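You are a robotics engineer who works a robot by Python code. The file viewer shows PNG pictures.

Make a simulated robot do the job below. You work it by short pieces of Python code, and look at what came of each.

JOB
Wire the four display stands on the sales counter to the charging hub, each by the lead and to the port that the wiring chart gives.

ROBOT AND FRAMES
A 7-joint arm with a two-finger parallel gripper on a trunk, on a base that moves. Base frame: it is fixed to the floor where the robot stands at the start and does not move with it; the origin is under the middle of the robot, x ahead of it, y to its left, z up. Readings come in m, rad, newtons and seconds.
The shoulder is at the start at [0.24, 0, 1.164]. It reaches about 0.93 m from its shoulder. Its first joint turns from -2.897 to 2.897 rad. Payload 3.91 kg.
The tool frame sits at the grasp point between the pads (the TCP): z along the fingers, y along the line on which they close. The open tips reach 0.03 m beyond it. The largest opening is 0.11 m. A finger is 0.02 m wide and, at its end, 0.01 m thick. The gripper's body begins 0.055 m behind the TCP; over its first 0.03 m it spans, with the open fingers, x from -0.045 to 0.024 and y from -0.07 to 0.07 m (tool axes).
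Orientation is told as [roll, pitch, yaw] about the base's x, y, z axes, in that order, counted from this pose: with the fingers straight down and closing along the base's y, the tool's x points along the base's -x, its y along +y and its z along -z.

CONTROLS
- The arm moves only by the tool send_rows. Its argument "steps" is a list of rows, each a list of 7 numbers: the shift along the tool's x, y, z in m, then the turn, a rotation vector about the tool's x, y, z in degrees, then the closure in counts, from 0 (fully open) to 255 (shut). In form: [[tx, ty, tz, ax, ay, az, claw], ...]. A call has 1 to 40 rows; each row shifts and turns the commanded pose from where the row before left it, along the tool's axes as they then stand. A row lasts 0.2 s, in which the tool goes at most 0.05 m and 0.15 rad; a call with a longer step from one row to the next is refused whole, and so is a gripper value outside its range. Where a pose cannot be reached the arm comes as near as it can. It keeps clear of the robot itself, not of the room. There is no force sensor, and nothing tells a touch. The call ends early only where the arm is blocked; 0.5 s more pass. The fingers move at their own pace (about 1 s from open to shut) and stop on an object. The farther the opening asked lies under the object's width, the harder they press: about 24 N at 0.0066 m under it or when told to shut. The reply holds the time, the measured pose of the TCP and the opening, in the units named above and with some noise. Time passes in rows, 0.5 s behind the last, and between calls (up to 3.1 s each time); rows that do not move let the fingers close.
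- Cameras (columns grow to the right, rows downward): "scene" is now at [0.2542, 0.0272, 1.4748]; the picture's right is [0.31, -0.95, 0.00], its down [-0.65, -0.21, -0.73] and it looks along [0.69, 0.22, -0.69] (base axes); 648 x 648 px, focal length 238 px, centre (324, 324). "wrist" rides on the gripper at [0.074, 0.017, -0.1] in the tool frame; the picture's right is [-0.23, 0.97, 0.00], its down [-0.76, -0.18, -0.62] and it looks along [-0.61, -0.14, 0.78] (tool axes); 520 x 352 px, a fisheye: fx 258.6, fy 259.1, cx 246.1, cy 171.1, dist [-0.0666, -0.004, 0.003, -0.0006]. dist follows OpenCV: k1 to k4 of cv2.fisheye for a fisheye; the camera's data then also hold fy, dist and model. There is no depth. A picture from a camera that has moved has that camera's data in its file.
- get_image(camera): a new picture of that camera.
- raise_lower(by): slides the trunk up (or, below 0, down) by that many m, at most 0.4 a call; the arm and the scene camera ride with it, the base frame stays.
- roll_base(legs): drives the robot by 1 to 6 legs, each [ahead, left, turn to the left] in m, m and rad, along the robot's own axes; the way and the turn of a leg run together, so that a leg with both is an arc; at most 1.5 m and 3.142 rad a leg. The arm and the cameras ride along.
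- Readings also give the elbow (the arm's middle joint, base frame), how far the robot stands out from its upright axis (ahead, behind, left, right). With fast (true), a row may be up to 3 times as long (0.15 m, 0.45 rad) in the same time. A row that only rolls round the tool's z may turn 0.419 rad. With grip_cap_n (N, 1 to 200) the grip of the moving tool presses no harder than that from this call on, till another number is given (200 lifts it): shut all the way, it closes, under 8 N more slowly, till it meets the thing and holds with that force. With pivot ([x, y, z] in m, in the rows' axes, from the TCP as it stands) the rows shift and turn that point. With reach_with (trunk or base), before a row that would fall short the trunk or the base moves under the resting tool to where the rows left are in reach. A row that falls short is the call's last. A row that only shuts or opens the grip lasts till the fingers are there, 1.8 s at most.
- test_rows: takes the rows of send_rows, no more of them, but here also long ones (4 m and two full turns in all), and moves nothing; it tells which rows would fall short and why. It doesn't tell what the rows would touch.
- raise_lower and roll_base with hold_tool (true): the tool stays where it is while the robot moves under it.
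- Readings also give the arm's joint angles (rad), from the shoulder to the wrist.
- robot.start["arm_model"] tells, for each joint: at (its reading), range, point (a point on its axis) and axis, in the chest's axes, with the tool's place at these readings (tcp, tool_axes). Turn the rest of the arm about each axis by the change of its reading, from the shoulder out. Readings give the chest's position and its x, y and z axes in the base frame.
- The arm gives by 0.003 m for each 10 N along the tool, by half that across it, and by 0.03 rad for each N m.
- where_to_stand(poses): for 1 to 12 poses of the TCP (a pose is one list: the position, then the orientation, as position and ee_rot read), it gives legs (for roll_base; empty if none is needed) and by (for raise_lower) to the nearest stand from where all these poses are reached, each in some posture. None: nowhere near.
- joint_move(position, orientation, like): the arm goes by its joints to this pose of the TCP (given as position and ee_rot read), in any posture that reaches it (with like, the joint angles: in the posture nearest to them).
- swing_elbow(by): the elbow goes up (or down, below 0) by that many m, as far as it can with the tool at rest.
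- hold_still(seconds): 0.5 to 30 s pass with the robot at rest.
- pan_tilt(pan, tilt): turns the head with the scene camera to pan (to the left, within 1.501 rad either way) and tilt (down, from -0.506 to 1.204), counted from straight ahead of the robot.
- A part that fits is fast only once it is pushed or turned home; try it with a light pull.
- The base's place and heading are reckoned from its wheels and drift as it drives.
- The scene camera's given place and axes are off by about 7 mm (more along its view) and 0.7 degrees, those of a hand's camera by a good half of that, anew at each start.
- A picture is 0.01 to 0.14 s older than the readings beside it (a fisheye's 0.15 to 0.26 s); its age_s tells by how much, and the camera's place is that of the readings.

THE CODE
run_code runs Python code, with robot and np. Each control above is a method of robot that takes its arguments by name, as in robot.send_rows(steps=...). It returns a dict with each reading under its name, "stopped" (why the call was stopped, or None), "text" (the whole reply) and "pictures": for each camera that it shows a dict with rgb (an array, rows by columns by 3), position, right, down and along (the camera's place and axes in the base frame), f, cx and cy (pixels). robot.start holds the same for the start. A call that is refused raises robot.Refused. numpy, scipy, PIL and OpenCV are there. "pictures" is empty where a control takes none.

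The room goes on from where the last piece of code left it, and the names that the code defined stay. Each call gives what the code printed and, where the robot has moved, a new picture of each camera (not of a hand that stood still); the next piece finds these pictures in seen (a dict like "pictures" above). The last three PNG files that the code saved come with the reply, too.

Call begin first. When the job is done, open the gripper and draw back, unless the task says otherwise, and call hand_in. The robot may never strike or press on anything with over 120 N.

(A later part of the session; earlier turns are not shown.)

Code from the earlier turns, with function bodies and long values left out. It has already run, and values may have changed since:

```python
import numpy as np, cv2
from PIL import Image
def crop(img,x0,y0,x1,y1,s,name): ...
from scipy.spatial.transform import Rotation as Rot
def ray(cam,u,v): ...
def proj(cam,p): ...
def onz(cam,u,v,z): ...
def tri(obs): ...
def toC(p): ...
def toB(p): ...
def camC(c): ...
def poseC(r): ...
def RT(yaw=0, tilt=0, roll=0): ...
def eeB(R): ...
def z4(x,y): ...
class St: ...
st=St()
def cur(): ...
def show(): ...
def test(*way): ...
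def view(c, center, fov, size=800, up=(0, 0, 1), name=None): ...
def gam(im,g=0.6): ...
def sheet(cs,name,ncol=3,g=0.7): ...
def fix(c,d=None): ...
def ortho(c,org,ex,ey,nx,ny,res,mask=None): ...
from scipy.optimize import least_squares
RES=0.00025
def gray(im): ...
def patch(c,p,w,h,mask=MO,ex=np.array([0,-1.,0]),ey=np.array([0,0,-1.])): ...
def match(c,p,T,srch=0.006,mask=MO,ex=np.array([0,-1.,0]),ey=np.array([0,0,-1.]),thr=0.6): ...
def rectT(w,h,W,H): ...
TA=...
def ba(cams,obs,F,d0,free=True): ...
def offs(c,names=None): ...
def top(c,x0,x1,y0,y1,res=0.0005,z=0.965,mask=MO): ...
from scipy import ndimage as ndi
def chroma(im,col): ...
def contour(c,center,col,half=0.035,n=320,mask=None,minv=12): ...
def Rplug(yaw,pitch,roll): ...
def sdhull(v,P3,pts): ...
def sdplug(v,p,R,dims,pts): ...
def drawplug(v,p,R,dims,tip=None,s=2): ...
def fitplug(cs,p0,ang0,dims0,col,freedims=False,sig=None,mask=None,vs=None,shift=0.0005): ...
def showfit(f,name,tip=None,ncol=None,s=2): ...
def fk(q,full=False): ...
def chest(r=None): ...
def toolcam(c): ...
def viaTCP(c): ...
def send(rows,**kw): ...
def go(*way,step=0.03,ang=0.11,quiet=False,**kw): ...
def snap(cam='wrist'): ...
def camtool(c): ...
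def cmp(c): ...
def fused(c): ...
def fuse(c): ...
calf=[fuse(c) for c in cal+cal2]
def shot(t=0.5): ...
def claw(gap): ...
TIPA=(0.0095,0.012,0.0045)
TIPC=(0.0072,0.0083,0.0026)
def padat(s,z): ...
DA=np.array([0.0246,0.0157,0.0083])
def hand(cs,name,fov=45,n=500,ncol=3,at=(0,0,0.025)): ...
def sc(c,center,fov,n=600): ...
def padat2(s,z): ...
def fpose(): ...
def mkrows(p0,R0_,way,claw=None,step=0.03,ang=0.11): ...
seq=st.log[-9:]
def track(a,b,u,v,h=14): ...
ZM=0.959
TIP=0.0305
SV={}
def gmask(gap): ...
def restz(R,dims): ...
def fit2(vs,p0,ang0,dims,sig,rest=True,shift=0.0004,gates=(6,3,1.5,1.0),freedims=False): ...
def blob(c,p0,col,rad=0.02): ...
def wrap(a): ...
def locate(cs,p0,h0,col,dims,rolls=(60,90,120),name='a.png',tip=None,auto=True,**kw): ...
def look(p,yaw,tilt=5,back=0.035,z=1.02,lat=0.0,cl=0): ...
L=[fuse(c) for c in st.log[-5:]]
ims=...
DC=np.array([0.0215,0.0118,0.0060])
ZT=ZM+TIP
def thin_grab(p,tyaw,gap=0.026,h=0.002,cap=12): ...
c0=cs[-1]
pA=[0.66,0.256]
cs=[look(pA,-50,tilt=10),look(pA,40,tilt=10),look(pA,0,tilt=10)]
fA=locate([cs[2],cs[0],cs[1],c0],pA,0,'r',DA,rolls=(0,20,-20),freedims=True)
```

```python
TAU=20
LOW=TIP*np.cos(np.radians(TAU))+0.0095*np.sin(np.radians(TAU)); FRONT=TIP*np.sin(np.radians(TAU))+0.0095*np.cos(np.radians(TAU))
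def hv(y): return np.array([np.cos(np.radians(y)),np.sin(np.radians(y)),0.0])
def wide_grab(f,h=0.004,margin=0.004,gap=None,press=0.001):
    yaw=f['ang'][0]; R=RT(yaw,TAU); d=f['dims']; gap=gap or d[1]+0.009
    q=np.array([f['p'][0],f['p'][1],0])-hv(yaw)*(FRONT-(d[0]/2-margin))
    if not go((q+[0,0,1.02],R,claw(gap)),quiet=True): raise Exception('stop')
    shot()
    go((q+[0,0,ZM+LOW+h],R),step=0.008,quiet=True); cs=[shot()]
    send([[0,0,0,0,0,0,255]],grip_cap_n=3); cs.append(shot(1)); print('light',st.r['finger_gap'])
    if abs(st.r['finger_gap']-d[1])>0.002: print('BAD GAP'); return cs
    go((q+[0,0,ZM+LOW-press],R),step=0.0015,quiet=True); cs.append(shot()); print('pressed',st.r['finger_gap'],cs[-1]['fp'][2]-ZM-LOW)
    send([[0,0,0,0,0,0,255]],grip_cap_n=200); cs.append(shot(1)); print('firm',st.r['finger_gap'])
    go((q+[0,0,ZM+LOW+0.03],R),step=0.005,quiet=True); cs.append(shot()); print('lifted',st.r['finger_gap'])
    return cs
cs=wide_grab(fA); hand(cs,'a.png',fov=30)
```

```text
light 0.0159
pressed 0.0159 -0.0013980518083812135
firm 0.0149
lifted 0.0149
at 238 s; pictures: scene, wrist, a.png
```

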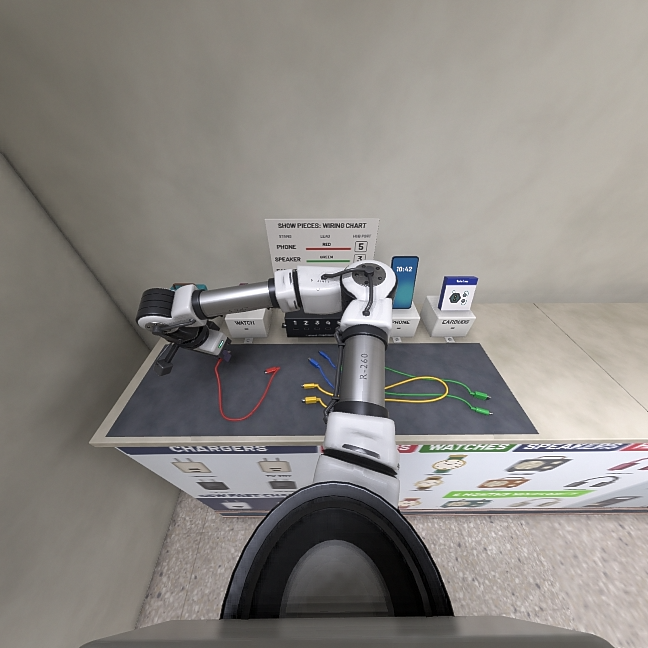

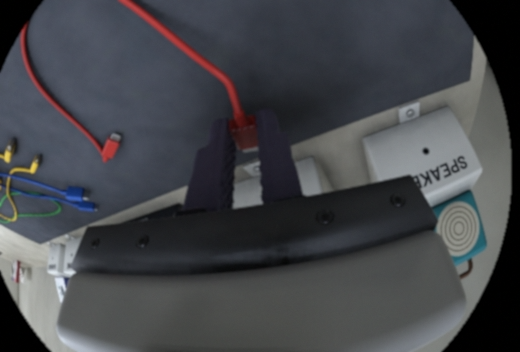

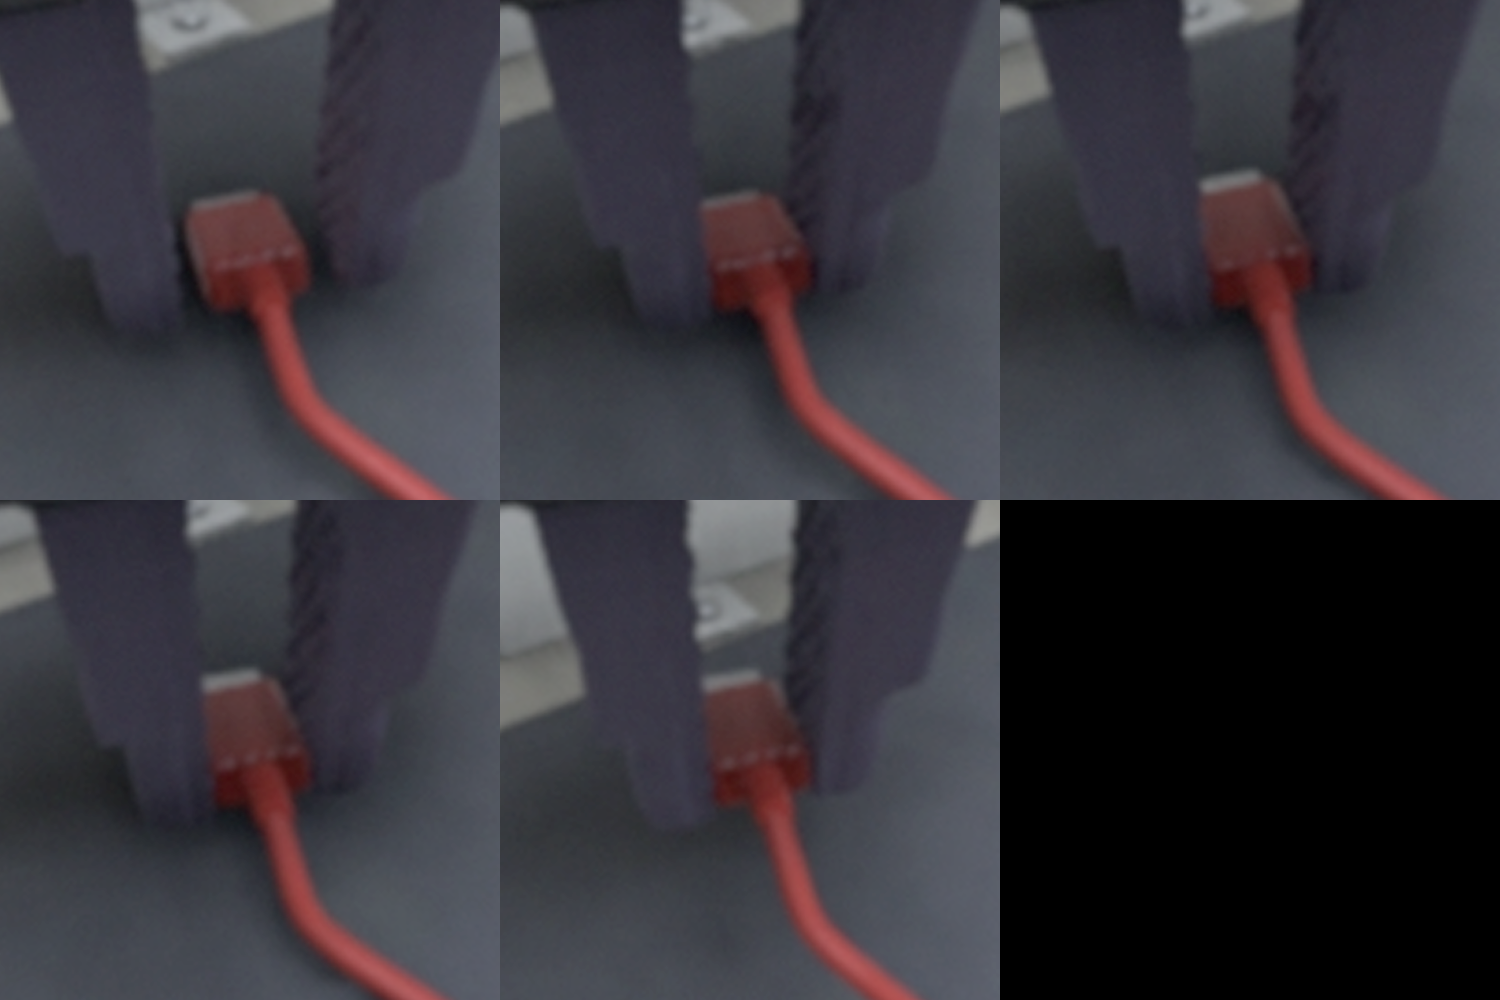

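```python
RH=RT(0,TAU)  # tool->level frame (x forward,y left,z up), origin TCP
def levelcam(c):
    t=toolcam(c); d=dict(t); d['position']=RH@t['position']
    for k in('right','down','along'): d[k]=RH@t[k]
    return d
def inhand(c,col,dims,sig=(3,0.5,0.3,0.3,15,0.3),z=None,pitch=0):
    lc=levelcam(c); z=-LOW+dims[2]/2 if z is None else z
    p=np.array([FRONT-(dims[0]/2-0.004),0,z]); v=contour(lc,p,col,half=0.025,mask=gmask(c['gap']),minv=8)
    return fit2([v],p,[0,pitch,0],dims,list(sig),rest=False,shift=0,gates=(3,1.5,1.0))
DA=np.array([0.0248,0.0157,0.0085])
yaw=fA['ang'][0]; R=RT(yaw,TAU); q=st.cp*[1,1,0]
go((q+[0,0,ZM+LOW+0.001],R),step=0.006,quiet=True)
send([[0,0,0,0,0,0,255]],grip_cap_n=3); c2=[]
for d in (0.001,0.002,0.003,0.004):
    go((q+[0,0,ZM+LOW-d],R),step=0.0015,quiet=True); c2.append(shot()); print(d,st.r['finger_gap'],c2[-1]['fp'][2]-ZM-LOW)
send([[0,0,0,0,0,0,255]],grip_cap_n=200); shot()
go((q+[0,0,ZM+LOW+0.03],R),step=0.005,quiet=True); c2.append(shot())
ims=[]
for c in [cs[1],cs[2],cs[4]]+c2:
    f=inhand(c,'r',DA); showfit(f,None); ims.append(drawplug(f['vs'][0],f['p'],f['R'],f['dims'],TIPA,1))
Image.fromarray(np.vstack([np.hstack(ims[:4]),np.hstack(ims[4:])])).save('a.png')
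c0=fix(c2[0]); u,v=proj(c0,[0.757,0.385,0.996])
for c in c2[:4]: print(track(c2[0],c,u,v,14),track(c2[0],c,*proj(c0,[0.638,0.1387,0.963]),16))
```

```text
0.001 0.0159 -0.0007783702083196745
0.002 0.0159 -0.0007796994470177857
0.003 0.0158 -0.002844435834865773
0.004 0.0158 -0.002766232663786568
{'p': array([ 0.0109, -0.0031, -0.0276]), 'ang': array([ 0.0055, -4.6537,  0.0106]), 'dims': array([0.0248, 0.0157, 0.0085]), 'sh': array([-0.,  0.]), 'rms': np.float64(0.3224783156242527), 'n': 59}
{'p': array([ 0.0138,  0.0001, -0.0276]), 'ang': array([0.0057, 1.0863, 0.0002]), 'dims': array([0.0248, 0.0157, 0.0085]), 'sh': array([0., 0.]), 'rms': np.float64(0.2600334238215328), 'n': 53}
{'p': array([ 0.0134, -0.    , -0.0276]), 'ang': array([-0.0131,  4.5465,  0.0162]), 'dims': array([0.0248, 0.0157, 0.0085]), 'sh': array([0., 0.]), 'rms': np.float64(0.2982005845281698), 'n': 46}
{'p': array([ 0.0136,  0.0001, -0.0276]), 'ang': array([ 0.007 ,  3.7337, -0.0032]), 'dims': array([0.0248, 0.0157, 0.0085]), 'sh': array([0., 0.]), 'rms': np.float64(0.22451617246624064), 'n': 52}
{'p': array([ 0.014 ,  0.0001, -0.0276]), 'ang': array([0.0042, 1.9831, 0.0003]), 'dims': array([0.0248, 0.0157, 0.0085]), 'sh': array([0., 0.]), 'rms': np.float64(0.22511647685947098), 'n': 52}
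{'p': array([ 0.0139, -0.0035, -0.0276]), 'ang': array([ 0.0262,  9.5402, -0.0145]), 'dims': array([0.0248, 0.0157, 0.0085]), 'sh': array([-0.,  0.]), 'rms': np.float64(0.3242456548270387), 'n': 61}
{'p': array([ 0.0138,  0.    , -0.0276]), 'ang': array([ 0.027 , 10.276 , -0.0295]), 'dims': array([0.0248, 0.0157, 0.0085]), 'sh': array([0., 0.]), 'rms': np.float64(0.27961362869395245), 'n': 53}
{'p': array([ 0.0138,  0.0002, -0.0276]), 'ang': array([ 0.0073, 10.0492,  0.0019]), 'dims': array([0.0248, 0.0157, 0.0085]), 'sh': array([0., 0.]), 'rms': np.float64(0.24555066005166967), 'n': 48}
[ 0. -0.] [-0.  0.]
[ 0.0469 -0.1079] [-0.0614 -0.0345]
[0.4828 0.6341] [0.304  1.2978]
[0.604  0.8044] [0.3335 1.2086]
at 248 s; pictures: scene, wrist, a.png
```

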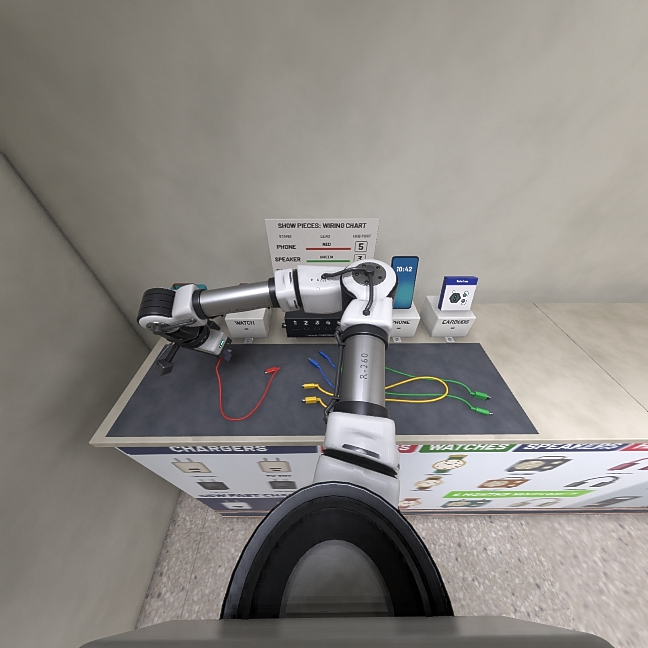

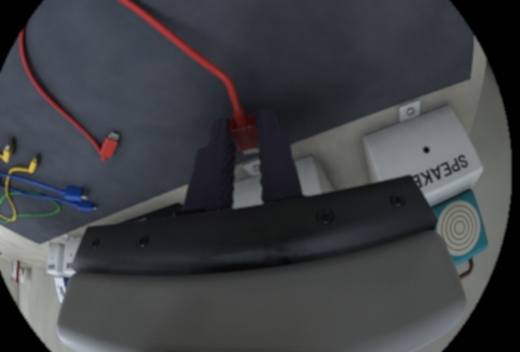

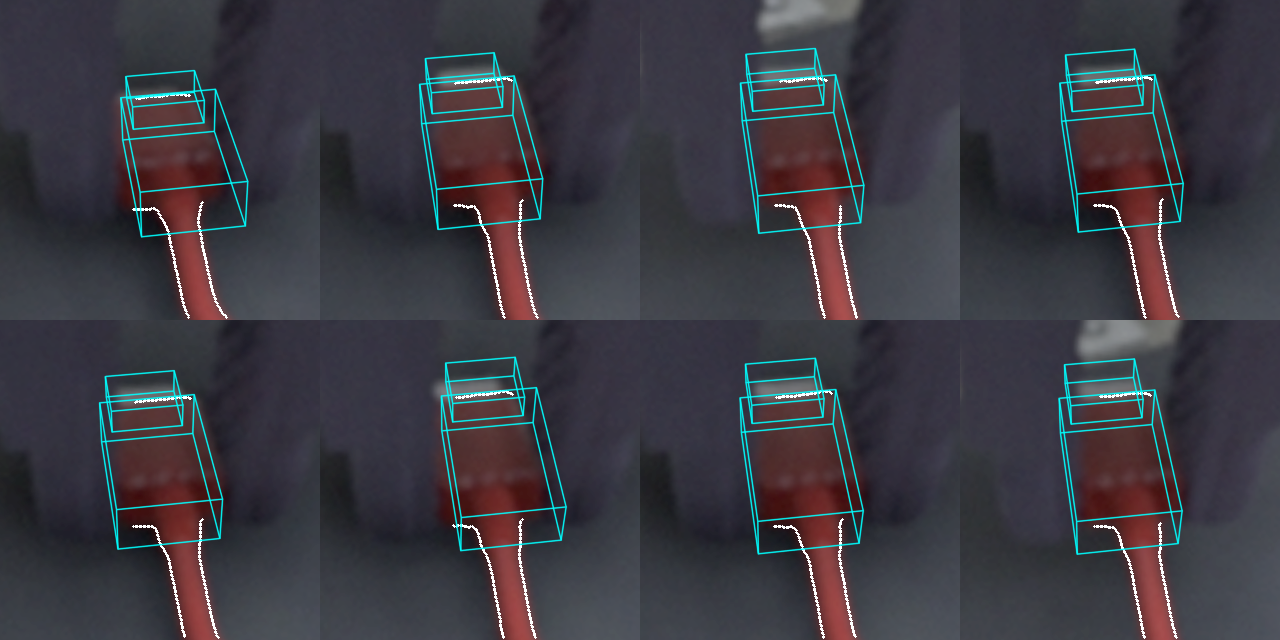

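```python
def edge_pts(c,P0,dirn,nrm,ts,half=0.006,mask=None):
    c=fix(c); mask=gmask(c['gap']) if mask is None else mask; out=[]
    g=gray(c['rgb']); s=np.arange(-half,half,0.0001)
    for t in ts:
        prof=0;ok=True
        for dt in (-0.002,-0.001,0,0.001,0.002):
            uv=proj(c,np.array(P0)+np.array(dirn)*(t+dt)+s[:,None]*np.array(nrm))
            if uv.min()<2 or uv[:,0].max()>517 or uv[:,1].max()>349 or cv2.dilate(mask,np.ones((5,5)))[uv[:,1].astype(int),uv[:,0].astype(int)].any(): ok=False;break
            prof=prof+ndi.map_coordinates(g,[uv[:,1],uv[:,0]],order=3)/5
        if not ok: continue
        d=np.abs(ndi.gaussian_filter1d(prof,4,order=1)); k=d.argmax()
        if d[k]<0.5 or k<8 or k>len(d)-9: continue
        out.append(proj(c,np.array(P0)+np.array(dirn)*t+s[k]*np.array(nrm)))
    return out
def fitline(cs,P0,ts,nrm,half=0.006):
    E=[(fix(c),uv) for c in cs for uv in edge_pts(c,P0,[0,1,0],nrm,ts,half)]
    rs=[ray(c,*uv) for c,uv in E]
    def res(x):
        p=np.array([x[0],0,x[1]]);d=np.array([x[2],1,x[3]])
        return np.array([(o-p)@np.cross(d,r_)/np.linalg.norm(np.cross(d,r_)) for o,r_ in rs])*1000
    s=least_squares(res,[P0[0],P0[2],0,0],loss='soft_l1',f_scale=0.4,x_scale=0.001); print(len(E),s.x,s.fun.std()); return s.x
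fitline(calf,[0.731,0,0.959],np.arange(-0.15,0.151,0.02),[1,0,0])
fitline(calf,[0.7597,0,0.958],np.arange(-0.09,0.091,0.02),[0,0,1])
allsv=SV['speaker']+SV['watch']
fitline(allsv,[0.733,0,0.959],np.arange(0.15,0.44,0.02),[1,0,0])
c=c2[-1]; lc=levelcam(c); print(lc['position'])
im=ortho(lc,[0.05,0.015,-0.022],[0,-1,0],[-1,0,0],300,700,0.0001); im=gam(im,0.55).copy()
for x in np.arange(-0.02,0.05,0.01): cv2.line(im,(0,int((0.05-x)/0.0001)),(20,int((0.05-x)/0.0001)),(255,255,0),1)
cv2.line(im,(150,0),(150,699),(0,255,255),1)
Image.fromarray(im).save('a.png')
```

```text
340 [ 0.7368  0.9565  0.0088 -0.0004] 0.3730933211751297
194 [ 0.7641  0.9559  0.0148 -0.0053] 0.37134964485123345
104 [0.7357 0.9575 0.006  0.0015] 0.37566620443750587
[-0.1009  0.0163  0.0731]
at 248 s; pictures: a.png
```

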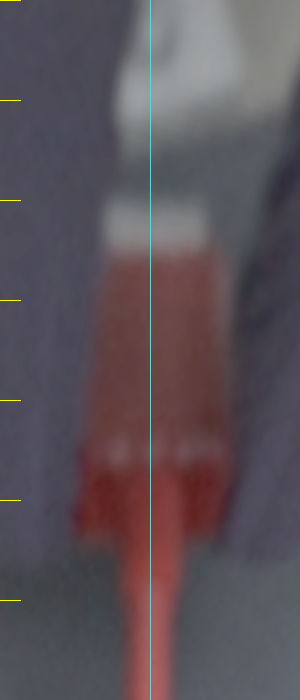

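```python
ZM=0.958; LOW=0.0308; ZT=0.9893
def strip(c,z=-0.022):
    im=ortho(levelcam(c),[0.05,0.015,z],[0,-1,0],[-1,0,0],300,700,0.0001); im=gam(im,0.55).copy()
    for x in np.arange(-0.02,0.05,0.01): cv2.line(im,(0,int((0.05-x)/0.0001)),(20,int((0.05-x)/0.0001)),(255,255,0),1)
    cv2.line(im,(150,0),(150,699),(0,255,255),1); return im
def strips(cs,name='a.png'): Image.fromarray(np.hstack([strip(c) for c in cs])).save(name)
go((q+[0,0,ZM+LOW+0.001],R),step=0.006,quiet=True)
send([[0,0,0,0,0,0,claw(0.02)]]); c3=[shot()]
go((q+[0,0,ZM+LOW+0.0075],R),step=0.003,quiet=True); 
send([[0,0,0,0,0,0,255]],grip_cap_n=3); c3.append(shot(1)); print(st.r['finger_gap'])
for d in (-0.001,0.002):
    go((q+[0,0,ZM+LOW-d],R),step=0.0015,quiet=True); c3.append(shot()); print(d,st.r['finger_gap'],c3[-1]['fp'][2]-ZM-LOW)
send([[0,0,0,0,0,0,255]],grip_cap_n=200); shot()
go((q+[0,0,ZM+LOW+0.03],R),step=0.005,quiet=True); c3.append(shot());print(st.r['finger_gap'])
strips(c3)
```

```text
0.0158
-0.001 0.0158 0.0013171833759301685
0.002 0.0158 -0.0001789263590427706
0.015
at 261 s; pictures: scene, wrist, a.png
```

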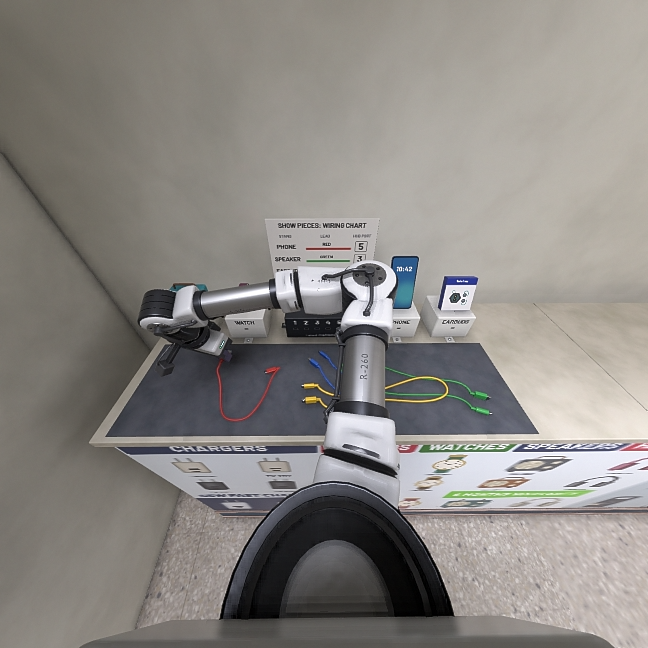

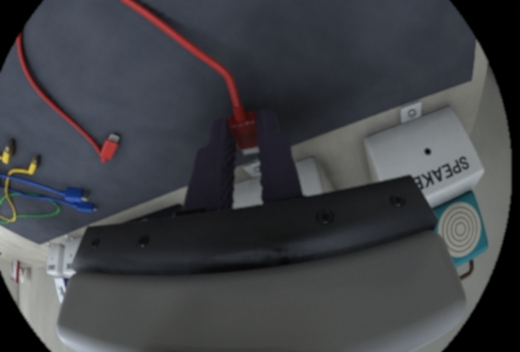

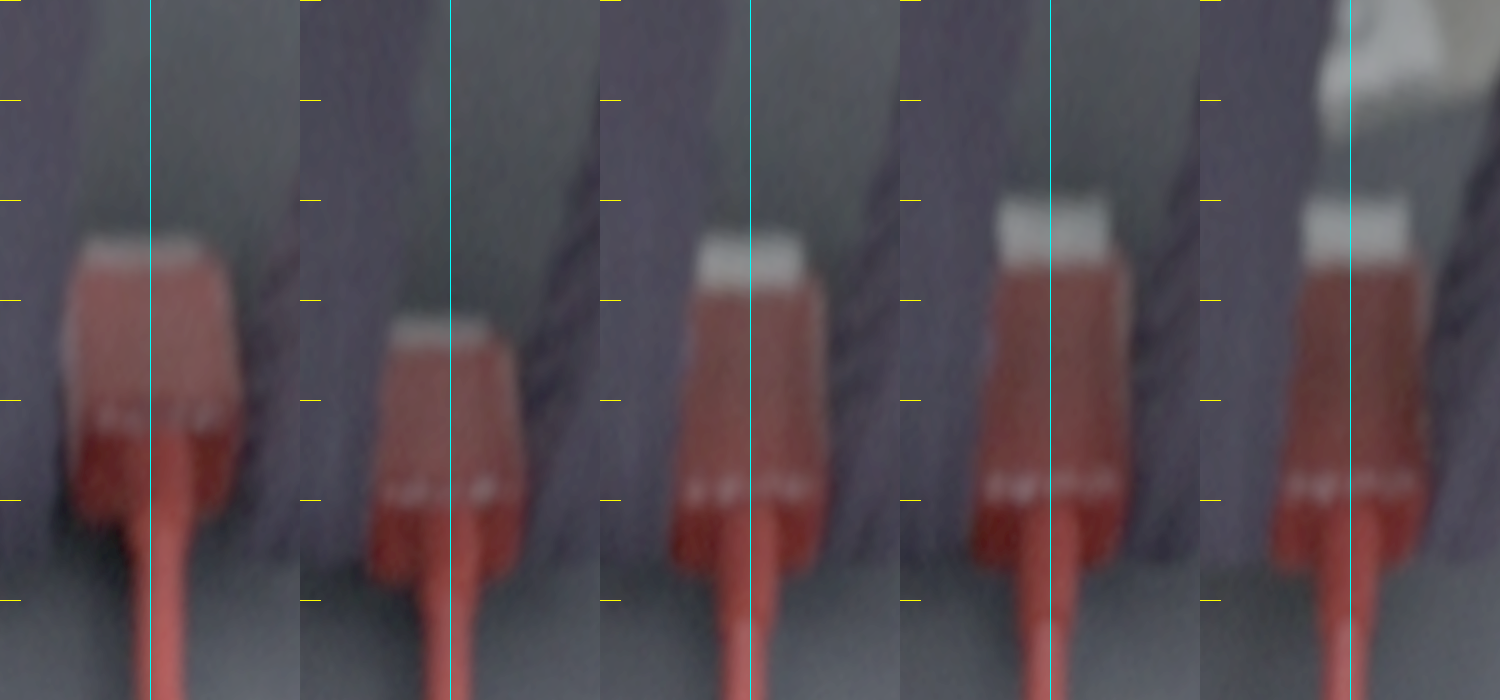

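```python
def edges(c,col='r',z=-0.022,y0=-0.004,y1=0.003):
    im=ortho(levelcam(c),[0.05,0.015,z],[0,-1,0],[-1,0,0],300,700,0.0001).astype(float)
    a,b=int((0.015-y1)/1e-4),int((0.015-y0)/1e-4)
    pr=im[:,a:b].mean(1); ch=chroma(pr[None],col)[0]; g=pr.mean(1); x=0.05-np.arange(700)*1e-4
    dch=ndi.gaussian_filter1d(ch,3,order=1); k=150+dch[150:400].argmax(); front=x[k]
    dg=ndi.gaussian_filter1d(g,3,order=1); k2=k-110+dg[k-110:k-15].argmax()
    mn=ndi.gaussian_filter1d(pr.min(1),3); hp=mn-ndi.gaussian_filter1d(mn,20); k3=k+140+hp[k+140:k+270].argmax()
    return np.array([x[k2],front,x[k3]])*1000
go((q+[0,0,ZM+LOW+0.001],R),step=0.006,quiet=True)
send([[0,0,0,0,0,0,255]],grip_cap_n=3); c4=[c3[-1]]
for d in (0.002,0.0035,0.005):
    go((q+[0,0,ZM+LOW-d],R),step=0.0015,quiet=True); c4.append(shot()); print(d,st.r['finger_gap'],c4[-1]['fp'][2]-ZM-LOW,edges(c4[-1]))
send([[0,0,0,0,0,0,255]],grip_cap_n=200); shot()
go((q+[0,0,ZM+LOW+0.03],R),step=0.005,quiet=True); c4.append(shot());print(st.r['finger_gap'])
strips(c4)
for c in c3+c4: print(edges(c))
```

```text
0.002 0.0155 -0.0002786105712412959 [29.5 24.   1.6]
0.0035 0.0155 -0.00016965477698178272 [29.5 23.8  1.7]
0.005 0.0155 -0.00047376554784767794 [29.6 23.9  1.7]
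0.0148
[26.1 24.1  7.8]
[18.1 15.7  0.9]
[26.1 21.1  1.4]
[29.5 23.7  1.6]
[29.5 23.9  1.7]
[29.5 23.9  1.7]
[29.5 24.   1.6]
[29.5 23.8  1.7]
[29.6 23.9  1.7]
[29.6 23.7  1.6]
at 270 s; pictures: scene, wrist, a.png
```

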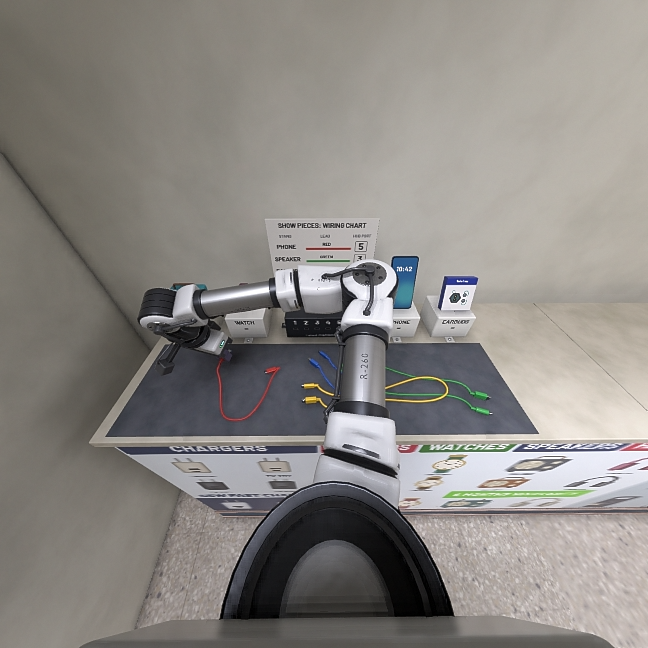

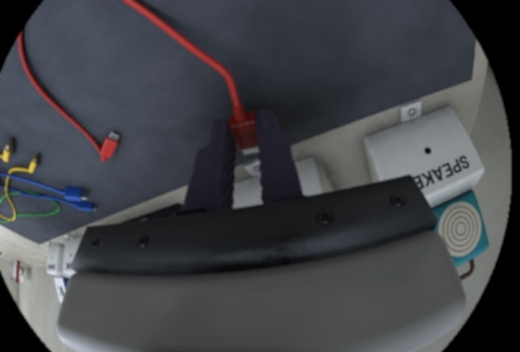

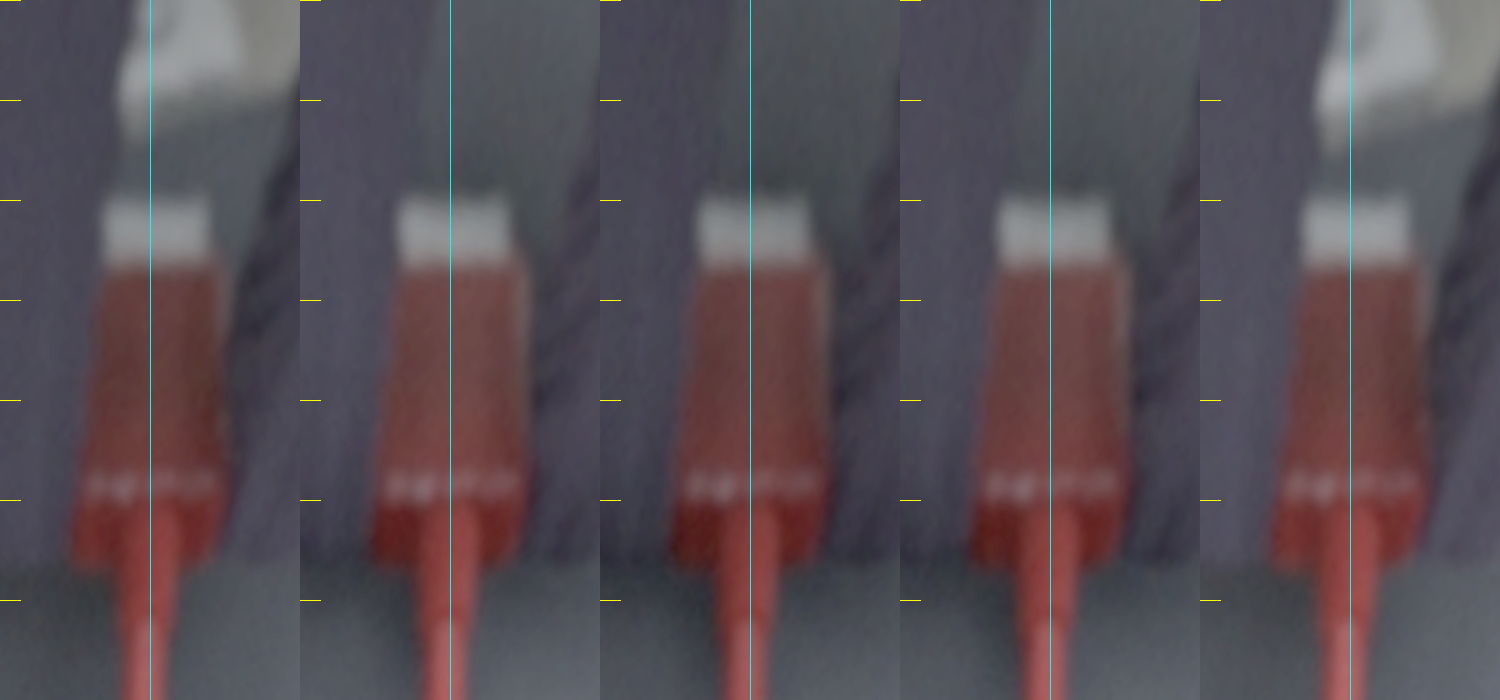

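```python
LOW=0.0305
YAW=-0.5; NRM=hv(YAW); LAT=hv(YAW+90); UP=np.array([0,0,1.])
PORT={k:np.array([0.7597+0.0088*(0.0809-0.0315*(k-1)),0.0809-0.0315*(k-1),0.9958]) for k in range(1,7)}
RI=RT(YAW,TAU)
st.tip=np.array([0.0335,-0.0002,-0.0264])   # level frame
def tipw(c): return c['fp']+c['fR']@RH.T@st.tip
def pre(S,d): return S-NRM*d-RI@RH.T@st.tip
go(([0.62,0.22,1.16],RI),([0.66,-0.045,1.16],RI),(pre(PORT[5],0.04),RI),step=0.015,quiet=True); c5=[shot()]
go((pre(PORT[5],0.012),RI),step=0.007); c5.append(shot())
def faceview(c,S,w=0.03,h=0.025,res=0.0001,tipdims=None,g=0.55):
    cf=fix(c); im=gam(ortho(cf,S+LAT*w+UP*h,-LAT,-UP,int(2*w/res),int(2*h/res),res),g).copy()
    cx,cy=int(w/res),int(h/res)
    for a in (-1,1):
        cv2.line(im,(cx+a*90,cy),(cx+a*130,cy),(255,255,0),1); cv2.line(im,(cx,cy+a*50),(cx,cy+a*90),(255,255,0),1)
    return im
Image.fromarray(np.hstack([faceview(c,PORT[5]) for c in c5])).save('a.png')
for c in c5:
    mk=gmask(c['gap']); print('tip',tipw(c)-PORT[5],edges(c))
    for k in range(1,7):
        m=match(fix(c),PORT[k],TA,srch=0.003,mask=mk)
        if m: print(k,np.round((m[2]-PORT[k])*1000,2),round(float(m[1]),2))
```

```text
p [ 0.7134 -0.0449  1.023 ] roll,tilt,yaw [-0.   19.65 -0.4 ] gap 0.0148 q [1.161, 1.588, -1.412, 2.128, -1.754, 1.501, -2.175] elb [ 0.413 -0.32   1.168] t 280.0
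tip [-0.0396 -0.0004 -0.0003] [29.8 24.1  1.6]
1 [ 0.   -1.52  0.38] 0.89
2 [ 0.   -1.56  0.41] 0.87
3 [ 0.   -1.56  0.41] 0.86
tip [-0.012  -0.0004  0.0006] [29.2 24.1  1.5]
1 [ 0.   -1.24  0.61] 0.89
2 [ 0.   -1.13  0.67] 0.88
3 [ 0.   -0.97  0.72] 0.86
at 281 s; pictures: scene, wrist, a.png
```

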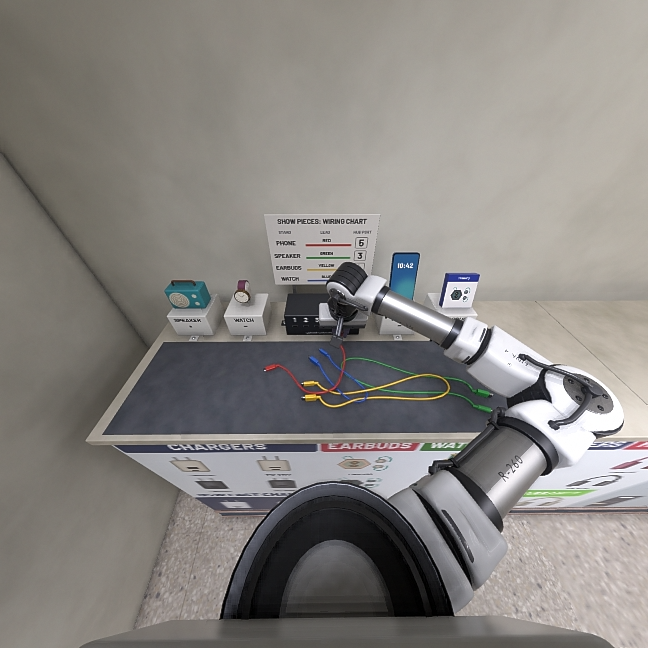

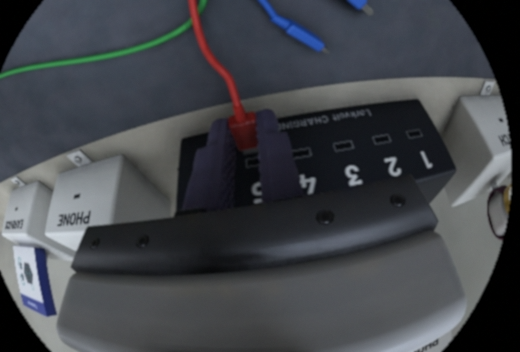

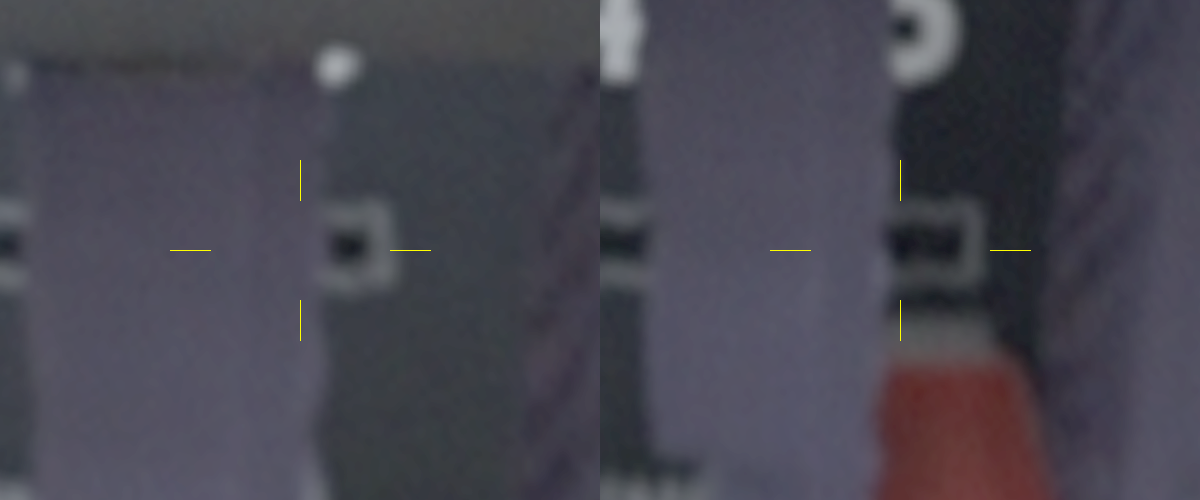

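```python
def moved(c,x):
    # c: fixed camera ; x: shift (m) and rotvec about the tool point
    d=dict(c); Rx=Rot.from_rotvec(x[3:6]).as_matrix(); o=c['fp']
    d['position']=o+Rx@(c['position']-o)+x[:3]
    for k in('right','down','along'): d[k]=Rx@c[k]
    d['fp']=o+x[:3]; d['fR']=Rx@c['fR']; return d
def pnp(c,feats,srch=0.003,st_=0.001,sr=0.002,thr=0.7,verbose=False,mask=None):
    cf=fix(c); mk=gmask(c['gap']) if mask is None else mask; cc=cf; x=np.zeros(6)
    for it in range(2):
        ob=[]
        for n,(p,T) in feats.items():
            m=match(cc,p,T,srch=srch if it==0 else 0.0015,mask=mk,ex=-LAT,ey=-UP,thr=thr)
            if m: ob.append((n,p,m[0]))
        if not ob: return cf,None,0
        def res(x):
            k=moved(cf,x); return np.concatenate([(proj(k,p)-uv)/0.12 for n,p,uv in ob]+[x[:3]/st_,x[3:]/sr])
        s=least_squares(res,x,loss='soft_l1',f_scale=1.5,x_scale=0.001); x=s.x; cc=moved(cf,x)
    sd=np.sqrt(np.diag(np.linalg.inv(s.jac.T@s.jac)))
    if verbose: print('pnp',[o[0] for o in ob],np.round(x*1000,2),'sd',np.round(sd[:3]*1000,2),'rms',round(s.fun[:2*len(ob)].std()*0.12,2))
    return cc,x,len(ob)
HF={'p%d'%k:(PORT[k],TA) for k in PORT}
def facetex(cams,org,nx,ny):
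    acc=np.zeros((ny,nx));w=np.zeros((ny,nx))+1e-9
    for cc in cams:
        im,mk=ortho(cc,org,-LAT,-UP,nx,ny,RES,cv2.dilate(gmask(cc['gap']),np.ones((5,5)))); g=gray(im); m=(mk==0)
        acc+=g*m;w+=m
    return (acc/w).astype(np.float32),w
def cut(tex,org,p,w,h):
    i=(np.array(p)-org)@-LAT/RES; j=(np.array(p)-org)@-UP/RES
    return cv2.getRectSubPix(tex,(int(round(w/RES))*2+1,int(round(h/RES))*2+1),(i,j))
horg=PORT[1]+LAT*0.03+UP*0.045
for it in range(2):
    cams=[]
    for c in calf:
        cc,x,n=pnp(c,HF,verbose=(it==1))
        if n>=3: cams.append(cc)
    htex,w=facetex(cams,horg,880,340)
    for k in PORT: HF['d%d'%k]=(PORT[k]+UP*0.0235,cut(htex,horg,PORT[k]+UP*0.0235,0.008,0.0095))
    for k in PORT: HF['l%d'%k]=(PORT[k]+UP*0.018,cut(htex,horg,PORT[k]+UP*0.018,0.008,0.004))
    for j,y in enumerate((0.038,0.06,0.082,0.104,0.12)): HF['t%d'%j]=(PORT[1]-LAT*y-UP*0.0275,cut(htex,horg,PORT[1]-LAT*y-UP*0.0275,0.01,0.005))
Image.fromarray(gam(np.clip(htex,0,255).astype(np.uint8))).resize((1760,680),Image.BICUBIC).save('a.png')
for c in c5:
    cc,x,n=pnp(c,HF,verbose=True); print((tipw(cc)-PORT[5])*1000)
```

```text
pnp ['p2', 'p3', 'p4', 'p5', 'd2', 'd3', 'd4', 'd5', 'l2', 'l3', 'l4', 'l5', 't0', 't1', 't2', 't3', 't4'] [-0.36 -0.15  0.73  0.55  0.    0.18] sd [0.13 0.11 0.09] rms 0.05
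pnp ['p1', 'p2', 'p3', 'p4', 'd1', 'd2', 'd3', 'd4', 'd5', 'l1', 'l2', 'l3', 'l4', 'l5', 't0', 't1', 't2', 't3'] [-0.58  0.    0.84  1.23 -0.85  0.47] sd [0.12 0.11 0.11] rms 0.07
pnp ['p3', 'p4', 'p5', 'p6', 'd3', 'd4', 'd5', 'd6', 'l3', 'l4', 'l5', 'l6', 't1', 't2', 't3', 't4'] [ 0.09 -0.08 -0.22  0.3  -0.49  0.34] sd [0.14 0.12 0.11] rms 0.06
pnp ['p2', 'p3', 'p4', 'p5', 'p6', 'd1', 'd2', 'd3', 'd4', 'd5', 'd6', 'l1', 'l2', 'l3', 'l4', 'l5', 'l6', 't0', 't1', 't2', 't3', 't4'] [ 0.06  0.14 -0.82  0.14 -1.53 -0.76] sd [0.21 0.12 0.15] rms 0.09
pnp ['p1', 'p2', 'p3', 'p4', 'p5', 'p6', 'd1', 'd2', 'd3', 'd4', 'd5', 'd6', 'l1', 'l2', 'l3', 'l4', 'l5', 'l6', 't0', 't1', 't2', 't3', 't4'] [-0.22  0.33 -0.3   1.8  -2.25 -2.63] sd [0.34 0.14 0.22] rms 0.13
pnp ['p1', 'p2', 'p3', 'p4', 'p5', 'd1', 'd2', 'd3', 'd4', 'd5', 'l1', 'l2', 'l3', 'l4', 'l5', 't0', 't1', 't2', 't3', 't4'] [ 0.52 -0.13 -0.08 -0.04 -0.86 -1.77] sd [0.18 0.18 0.14] rms 0.06
pnp ['p3', 'p4', 'p5', 'p6', 'd3', 'd4', 'd5', 'd6', 'l3', 'l4', 'l5', 'l6', 't0', 't1', 't2', 't3', 't4'] [ 1.4  -0.12 -0.23 -1.04  0.04 -0.55] sd [0.21 0.17 0.15] rms 0.06
pnp ['p2', 'p3', 'p4', 'p5', 'p6', 'd2', 'd3', 'd4', 'd5', 'd6', 'l2', 'l3', 'l4', 'l5', 'l6', 't0', 't1', 't2', 't3', 't4'] [ 0.12 -0.69 -1.05 -1.67 -1.13  0.43] sd [0.23 0.11 0.16] rms 0.1
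pnp ['p1', 'p2', 'p3', 'p4', 'p5', 'd2', 'd3', 'd4', 'd5', 'd6', 'l2', 'l3', 'l4', 'l5', 'l6', 't0', 't1', 't2', 't3', 't4'] [ 0.21 -0.35 -0.44 -2.01 -1.27  1.  ] sd [0.3  0.15 0.23] rms 0.13
pnp ['p1', 'p2', 'p3', 'p4', 'p5', 'p6', 'd2', 'd3', 'd4', 'd5', 'd6', 'l1', 'l2', 'l3', 'l4', 'l5', 'l6', 't0', 't1', 't2', 't3', 't4'] [ 0.2   0.24 -1.15  0.35  0.81 -1.23] sd [0.19 0.18 0.13] rms 0.07
pnp ['p1', 'p2', 'p3', 'p4', 'p5', 'p6', 'd2', 'd3', 'd4', 'd5', 'l2', 'l3', 'l4', 'l5', 't0', 't1', 't2', 't3', 't4'] [ 0.21  0.13  0.03  0.48  0.53 -1.31] sd [0.14 0.11 0.09] rms 0.06
pnp ['p1', 'p2', 'p3', 'p4', 'p5', 'p6', 'l1', 'l2', 'l3', 'l4', 'l5', 'l6', 't0', 't1', 't2', 't3', 't4'] [ 1.08 -0.07 -0.3  -0.87  0.63  0.9 ] sd [0.17 0.24 0.22] rms 0.08
pnp ['p2', 'p3', 'p4', 'p5', 'l2', 'l3', 'l4', 'l5', 'l6', 't0', 't1', 't2', 't3', 't4'] [-0.86  0.02  0.73  0.04 -0.53  0.35] sd [0.11 0.1  0.1 ] rms 0.06
pnp ['p2', 'p3', 'p4', 'p5', 'd2', 'd3', 'd4', 'd5', 'd6', 'l2', 'l3', 'l4', 'l5', 'l6', 't0', 't1', 't2', 't3', 't4'] [-0.41 -0.32  0.24 -0.14 -1.16 -0.34] sd [0.11 0.11 0.1 ] rms 0.05
pnp ['p2', 'p3', 'p4', 'p5', 'd2', 'd3', 'd4', 'd5', 'd6', 'l2', 'l3', 'l4', 'l5', 't0', 't1', 't2', 't3', 't4'] [-0.4  -0.04 -0.16  0.63 -1.01  0.15] sd [0.12 0.11 0.1 ] rms 0.05
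pnp ['p2', 'p3', 'p4', 'p5', 'd2', 'd3', 'd4', 'd5', 'l2', 'l3', 'l4', 'l5', 't0', 't1', 't2', 't3', 't4'] [-0.88  0.24 -0.    0.57 -0.05  0.06] sd [0.13 0.11 0.1 ] rms 0.05
pnp ['p2', 'p3', 'p4', 'p5', 'd2', 'd3', 'd4', 'd5', 'd6', 'l2', 'l3', 'l4', 'l5', 'l6', 't0', 't1', 't2', 't3', 't4'] [-0.5  -0.13  0.03  0.43  0.15 -0.69] sd [0.11 0.11 0.09] rms 0.06
pnp ['p2', 'p3', 'p4', 'p5', 'd2', 'd3', 'd4', 'd5', 'l2', 'l3', 'l4', 'l5', 't0', 't1', 't2', 't3', 't4'] [-0.53 -0.64 -0.08  0.44 -0.3  -0.37] sd [0.12 0.1  0.08] rms 0.05
pnp ['p2', 'p3', 'p4', 'p5', 'd2', 'd3', 'd4', 'd5', 'd6', 'l2', 'l3', 'l4', 'l5', 't0', 't1', 't2', 't3', 't4'] [-0.39  0.06  0.34  0.31 -0.54  0.23] sd [0.12 0.11 0.09] rms 0.06
pnp ['p2', 'p3', 'p4', 'p5', 'd2', 'd3', 'd4', 'd5', 'l2', 'l3', 'l4', 'l5', 't0', 't1', 't2', 't3', 't4'] [ 0.12 -0.2   0.01 -1.   -0.08  0.32] sd [0.22 0.15 0.14] rms 0.05
pnp ['p2', 'p3', 'p4', 'p5', 'd2', 'd3', 'd4', 'd5', 'd6', 'l2', 'l3', 'l4', 'l5', 'l6', 't0', 't1', 't2', 't3', 't4'] [-0.4   0.24 -0.26 -0.53 -0.59  0.51] sd [0.11 0.11 0.1 ] rms 0.05
pnp ['p6', 't0', 't1', 't2', 't3', 't4'] [ 0.49  0.53  0.74  1.07 -0.55 -0.92] sd [0.26 0.21 0.23] rms 0.09
pnp ['p2', 'p3', 'p4', 'p5', 'd2', 'd3', 'd4', 'd5', 'd6', 'l2', 'l3', 'l4', 'l5', 'l6', 't0', 't1', 't2', 't3', 't4'] [-0.49  0.56 -0.03  0.81 -1.18  0.32] sd [0.11 0.11 0.1 ] rms 0.05
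pnp ['p1', 'p2', 'p3', 't0', 't1', 't2'] [ 0.14  1.58 -0.47  0.45  0.5   0.29] sd [0.33 0.18 0.26] rms 0.05
[-39.4662   1.2104  -0.8281]
pnp ['p1', 'p2', 'p3', 'd1', 'l1', 'l2', 'l3', 't0', 't1', 't2'] [-0.77  0.77 -0.22  0.14 -0.83  0.54] sd [0.23 0.11 0.17] rms 0.07
[-12.769    0.4119   0.4375]
at 281 s; pictures: a.png
```

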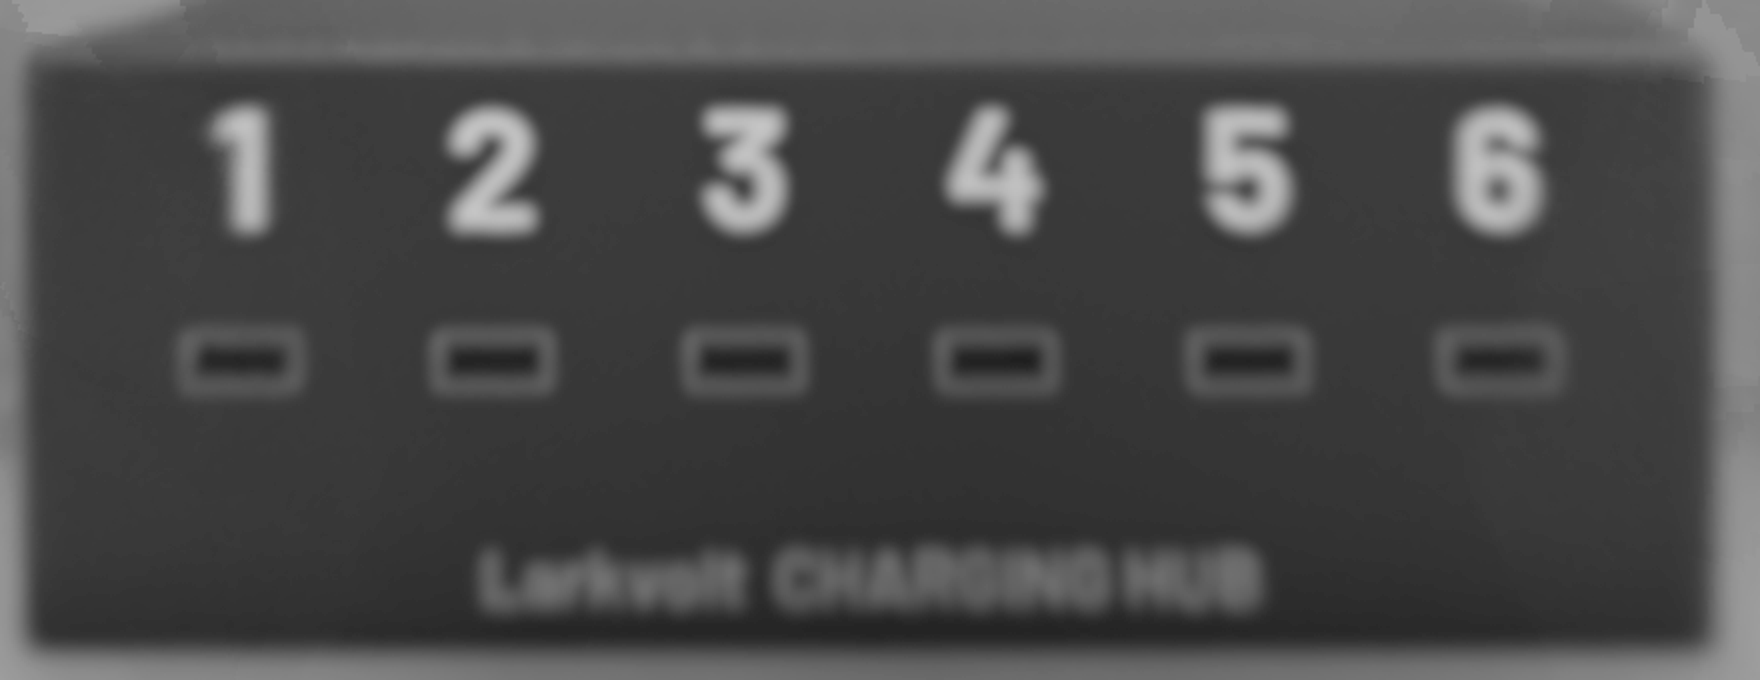

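```python
def ridge(cc,p,dirn,col,half=0.008):
    s=np.arange(-half,half,0.0001); n=np.array([dirn[1],-dirn[0],0])
    ch=chroma(cc['rgb'],col); prof=0; mk=cv2.dilate(gmask(cc['gap']),np.ones((5,5)))
    for dt in (-0.001,0,0.001):
        uv=proj(cc,np.array(p)+np.array(dirn)*dt+s[:,None]*n)
        if uv.min()<2 or uv[:,0].max()>517 or uv[:,1].max()>349 or mk[uv[:,1].astype(int),uv[:,0].astype(int)].any(): return None
        prof=prof+ndi.map_coordinates(ch,[uv[:,1],uv[:,0]],order=3)/3
    prof=prof-np.median(np.r_[prof[:10],prof[-10:]]); 
    if prof.max()<15 or max(prof[:5].max(),prof[-5:].max())>0.3*prof.max(): return None
    w=np.clip(prof-0.3*prof.max(),0,None); return np.array(p)+n*(w@s/w.sum())
pc_=[pnp(c,HF)[0] for c in calf]
for p,d in (([0.663,-0.085,0.961],[0,1,0]),([0.657,-0.115,0.961],[0.3,0.95,0]),([0.645,-0.145,0.961],[0.4,0.92,0]),([0.630,-0.18,0.961],[0.42,0.9,0]),([0.642,-0.047,0.961],[0.98,-0.2,0])):
    d=np.array(d,float);d/=np.linalg.norm(d);n=np.array([d[1],-d[0],0]);A=[];b=[]
    for cc in pc_:
        q_=ridge(cc,p,d,'g')
        if q_ is None: continue
        nn=np.cross(q_-cc['position'],d);nn/=np.linalg.norm(nn); A.append([nn@n,nn[2]]);b.append(nn@(q_-p))
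    if len(A)>3:
        A=np.array(A);b=np.array(b);x=np.linalg.lstsq(A,b,rcond=None)[0];r_=A@x-b; print(len(A),'z',p[2]+x[1],'rms',r_.std()*1000,'sd',np.sqrt(np.linalg.inv(A.T@A)[1,1])*r_.std()*1000)
```

```text
17 z 0.9620107075044498 rms 0.11714829643397881 sd 0.09139787803135367
at 281 s; pictures: none, as the robot has not moved
```

```python
cc=pc_[11]
def trace(cc,p,d,col,n=12,step=0.012):
    out=[];p=np.array(p,float);d=np.array(d,float);d/=np.linalg.norm(d)
    for i in range(n):
        q_=ridge(cc,p,d,col)
        if q_ is None: break
        if out: d=q_-out[-1]; d/=np.linalg.norm(d)
        out.append(q_); p=q_+d*step
    return np.array(out)
T_=trace(pc_[11],[0.663,-0.085,0.962],[0,-1,0],'g')
print(T_)
for i in range(1,len(T_)-1):
    p=T_[i];d=T_[i+1]-T_[i-1];d/=np.linalg.norm(d);n=np.array([d[1],-d[0],0]);A=[];b=[]
    for cc in pc_:
        q_=ridge(cc,p,d,'g')
        if q_ is None: continue
        nn=np.cross(q_-cc['position'],d);nn/=np.linalg.norm(nn); A.append([nn@n,nn[2]]);b.append(nn@(q_-p))
    if len(A)>3:
        A=np.array(A);b=np.array(b);x=np.linalg.lstsq(A,b,rcond=None)[0];r_=A@x-b; print(p,len(A),'z',round(p[2]+x[1],5),'rms',round(r_.std()*1000,2))
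# blue plugs with free height
for nm,p0,dm in (('bA',[0.655,0.028,0.968],DA),('bC',[0.682,0.002,0.966],DC)):
    cs_=[pc_[i] for i in (1,2,3,7,8,11,12)]
    vs=[contour(c,p0,'b',mask=gmask(c['gap'])) for c in cs_]
    f=fit2(vs,p0,[45,0,85],dm,[10,10,10,30,4,60],rest=False,shift=0.0002,freedims=True); showfit(f,nm+'.png',TIPA if nm=='bA' else TIPC,ncol=4,s=1); print('mat',f['p'][2]-(restz(f['R'],f['dims'])-ZM))
```

```text
[]
{'p': array([0.6561, 0.0259, 0.9677]), 'ang': array([46.8403, -0.5547, 90.8276]), 'dims': array([0.0245, 0.0147, 0.0086]), 'sh': array([-0.0149,  0.0059, -0.2299,  0.2048,  0.2779, -0.1622,  0.0724, -0.022 , -0.6842, -0.0118,  0.0915, -0.0424, -0.0919,  0.1359]), 'rms': np.float64(0.1891912625622973), 'n': 1328}
mat 0.9601383858252325
{'p': array([0.6864, 0.0008, 0.9653]), 'ang': array([46.4596, -0.6215, 89.0761]), 'dims': array([0.0246, 0.0112, 0.0065]), 'sh': array([ 0.1043, -0.0718, -0.0314,  0.1434, -0.079 , -0.1397,  0.0619,  0.0304, -0.5367,  0.0973,  0.0207, -0.0798,  0.0882, -0.0129]), 'rms': np.float64(0.14169372521880144), 'n': 1274}
mat 0.9596120595060335
at 281 s; pictures: bA.png, bC.png
```

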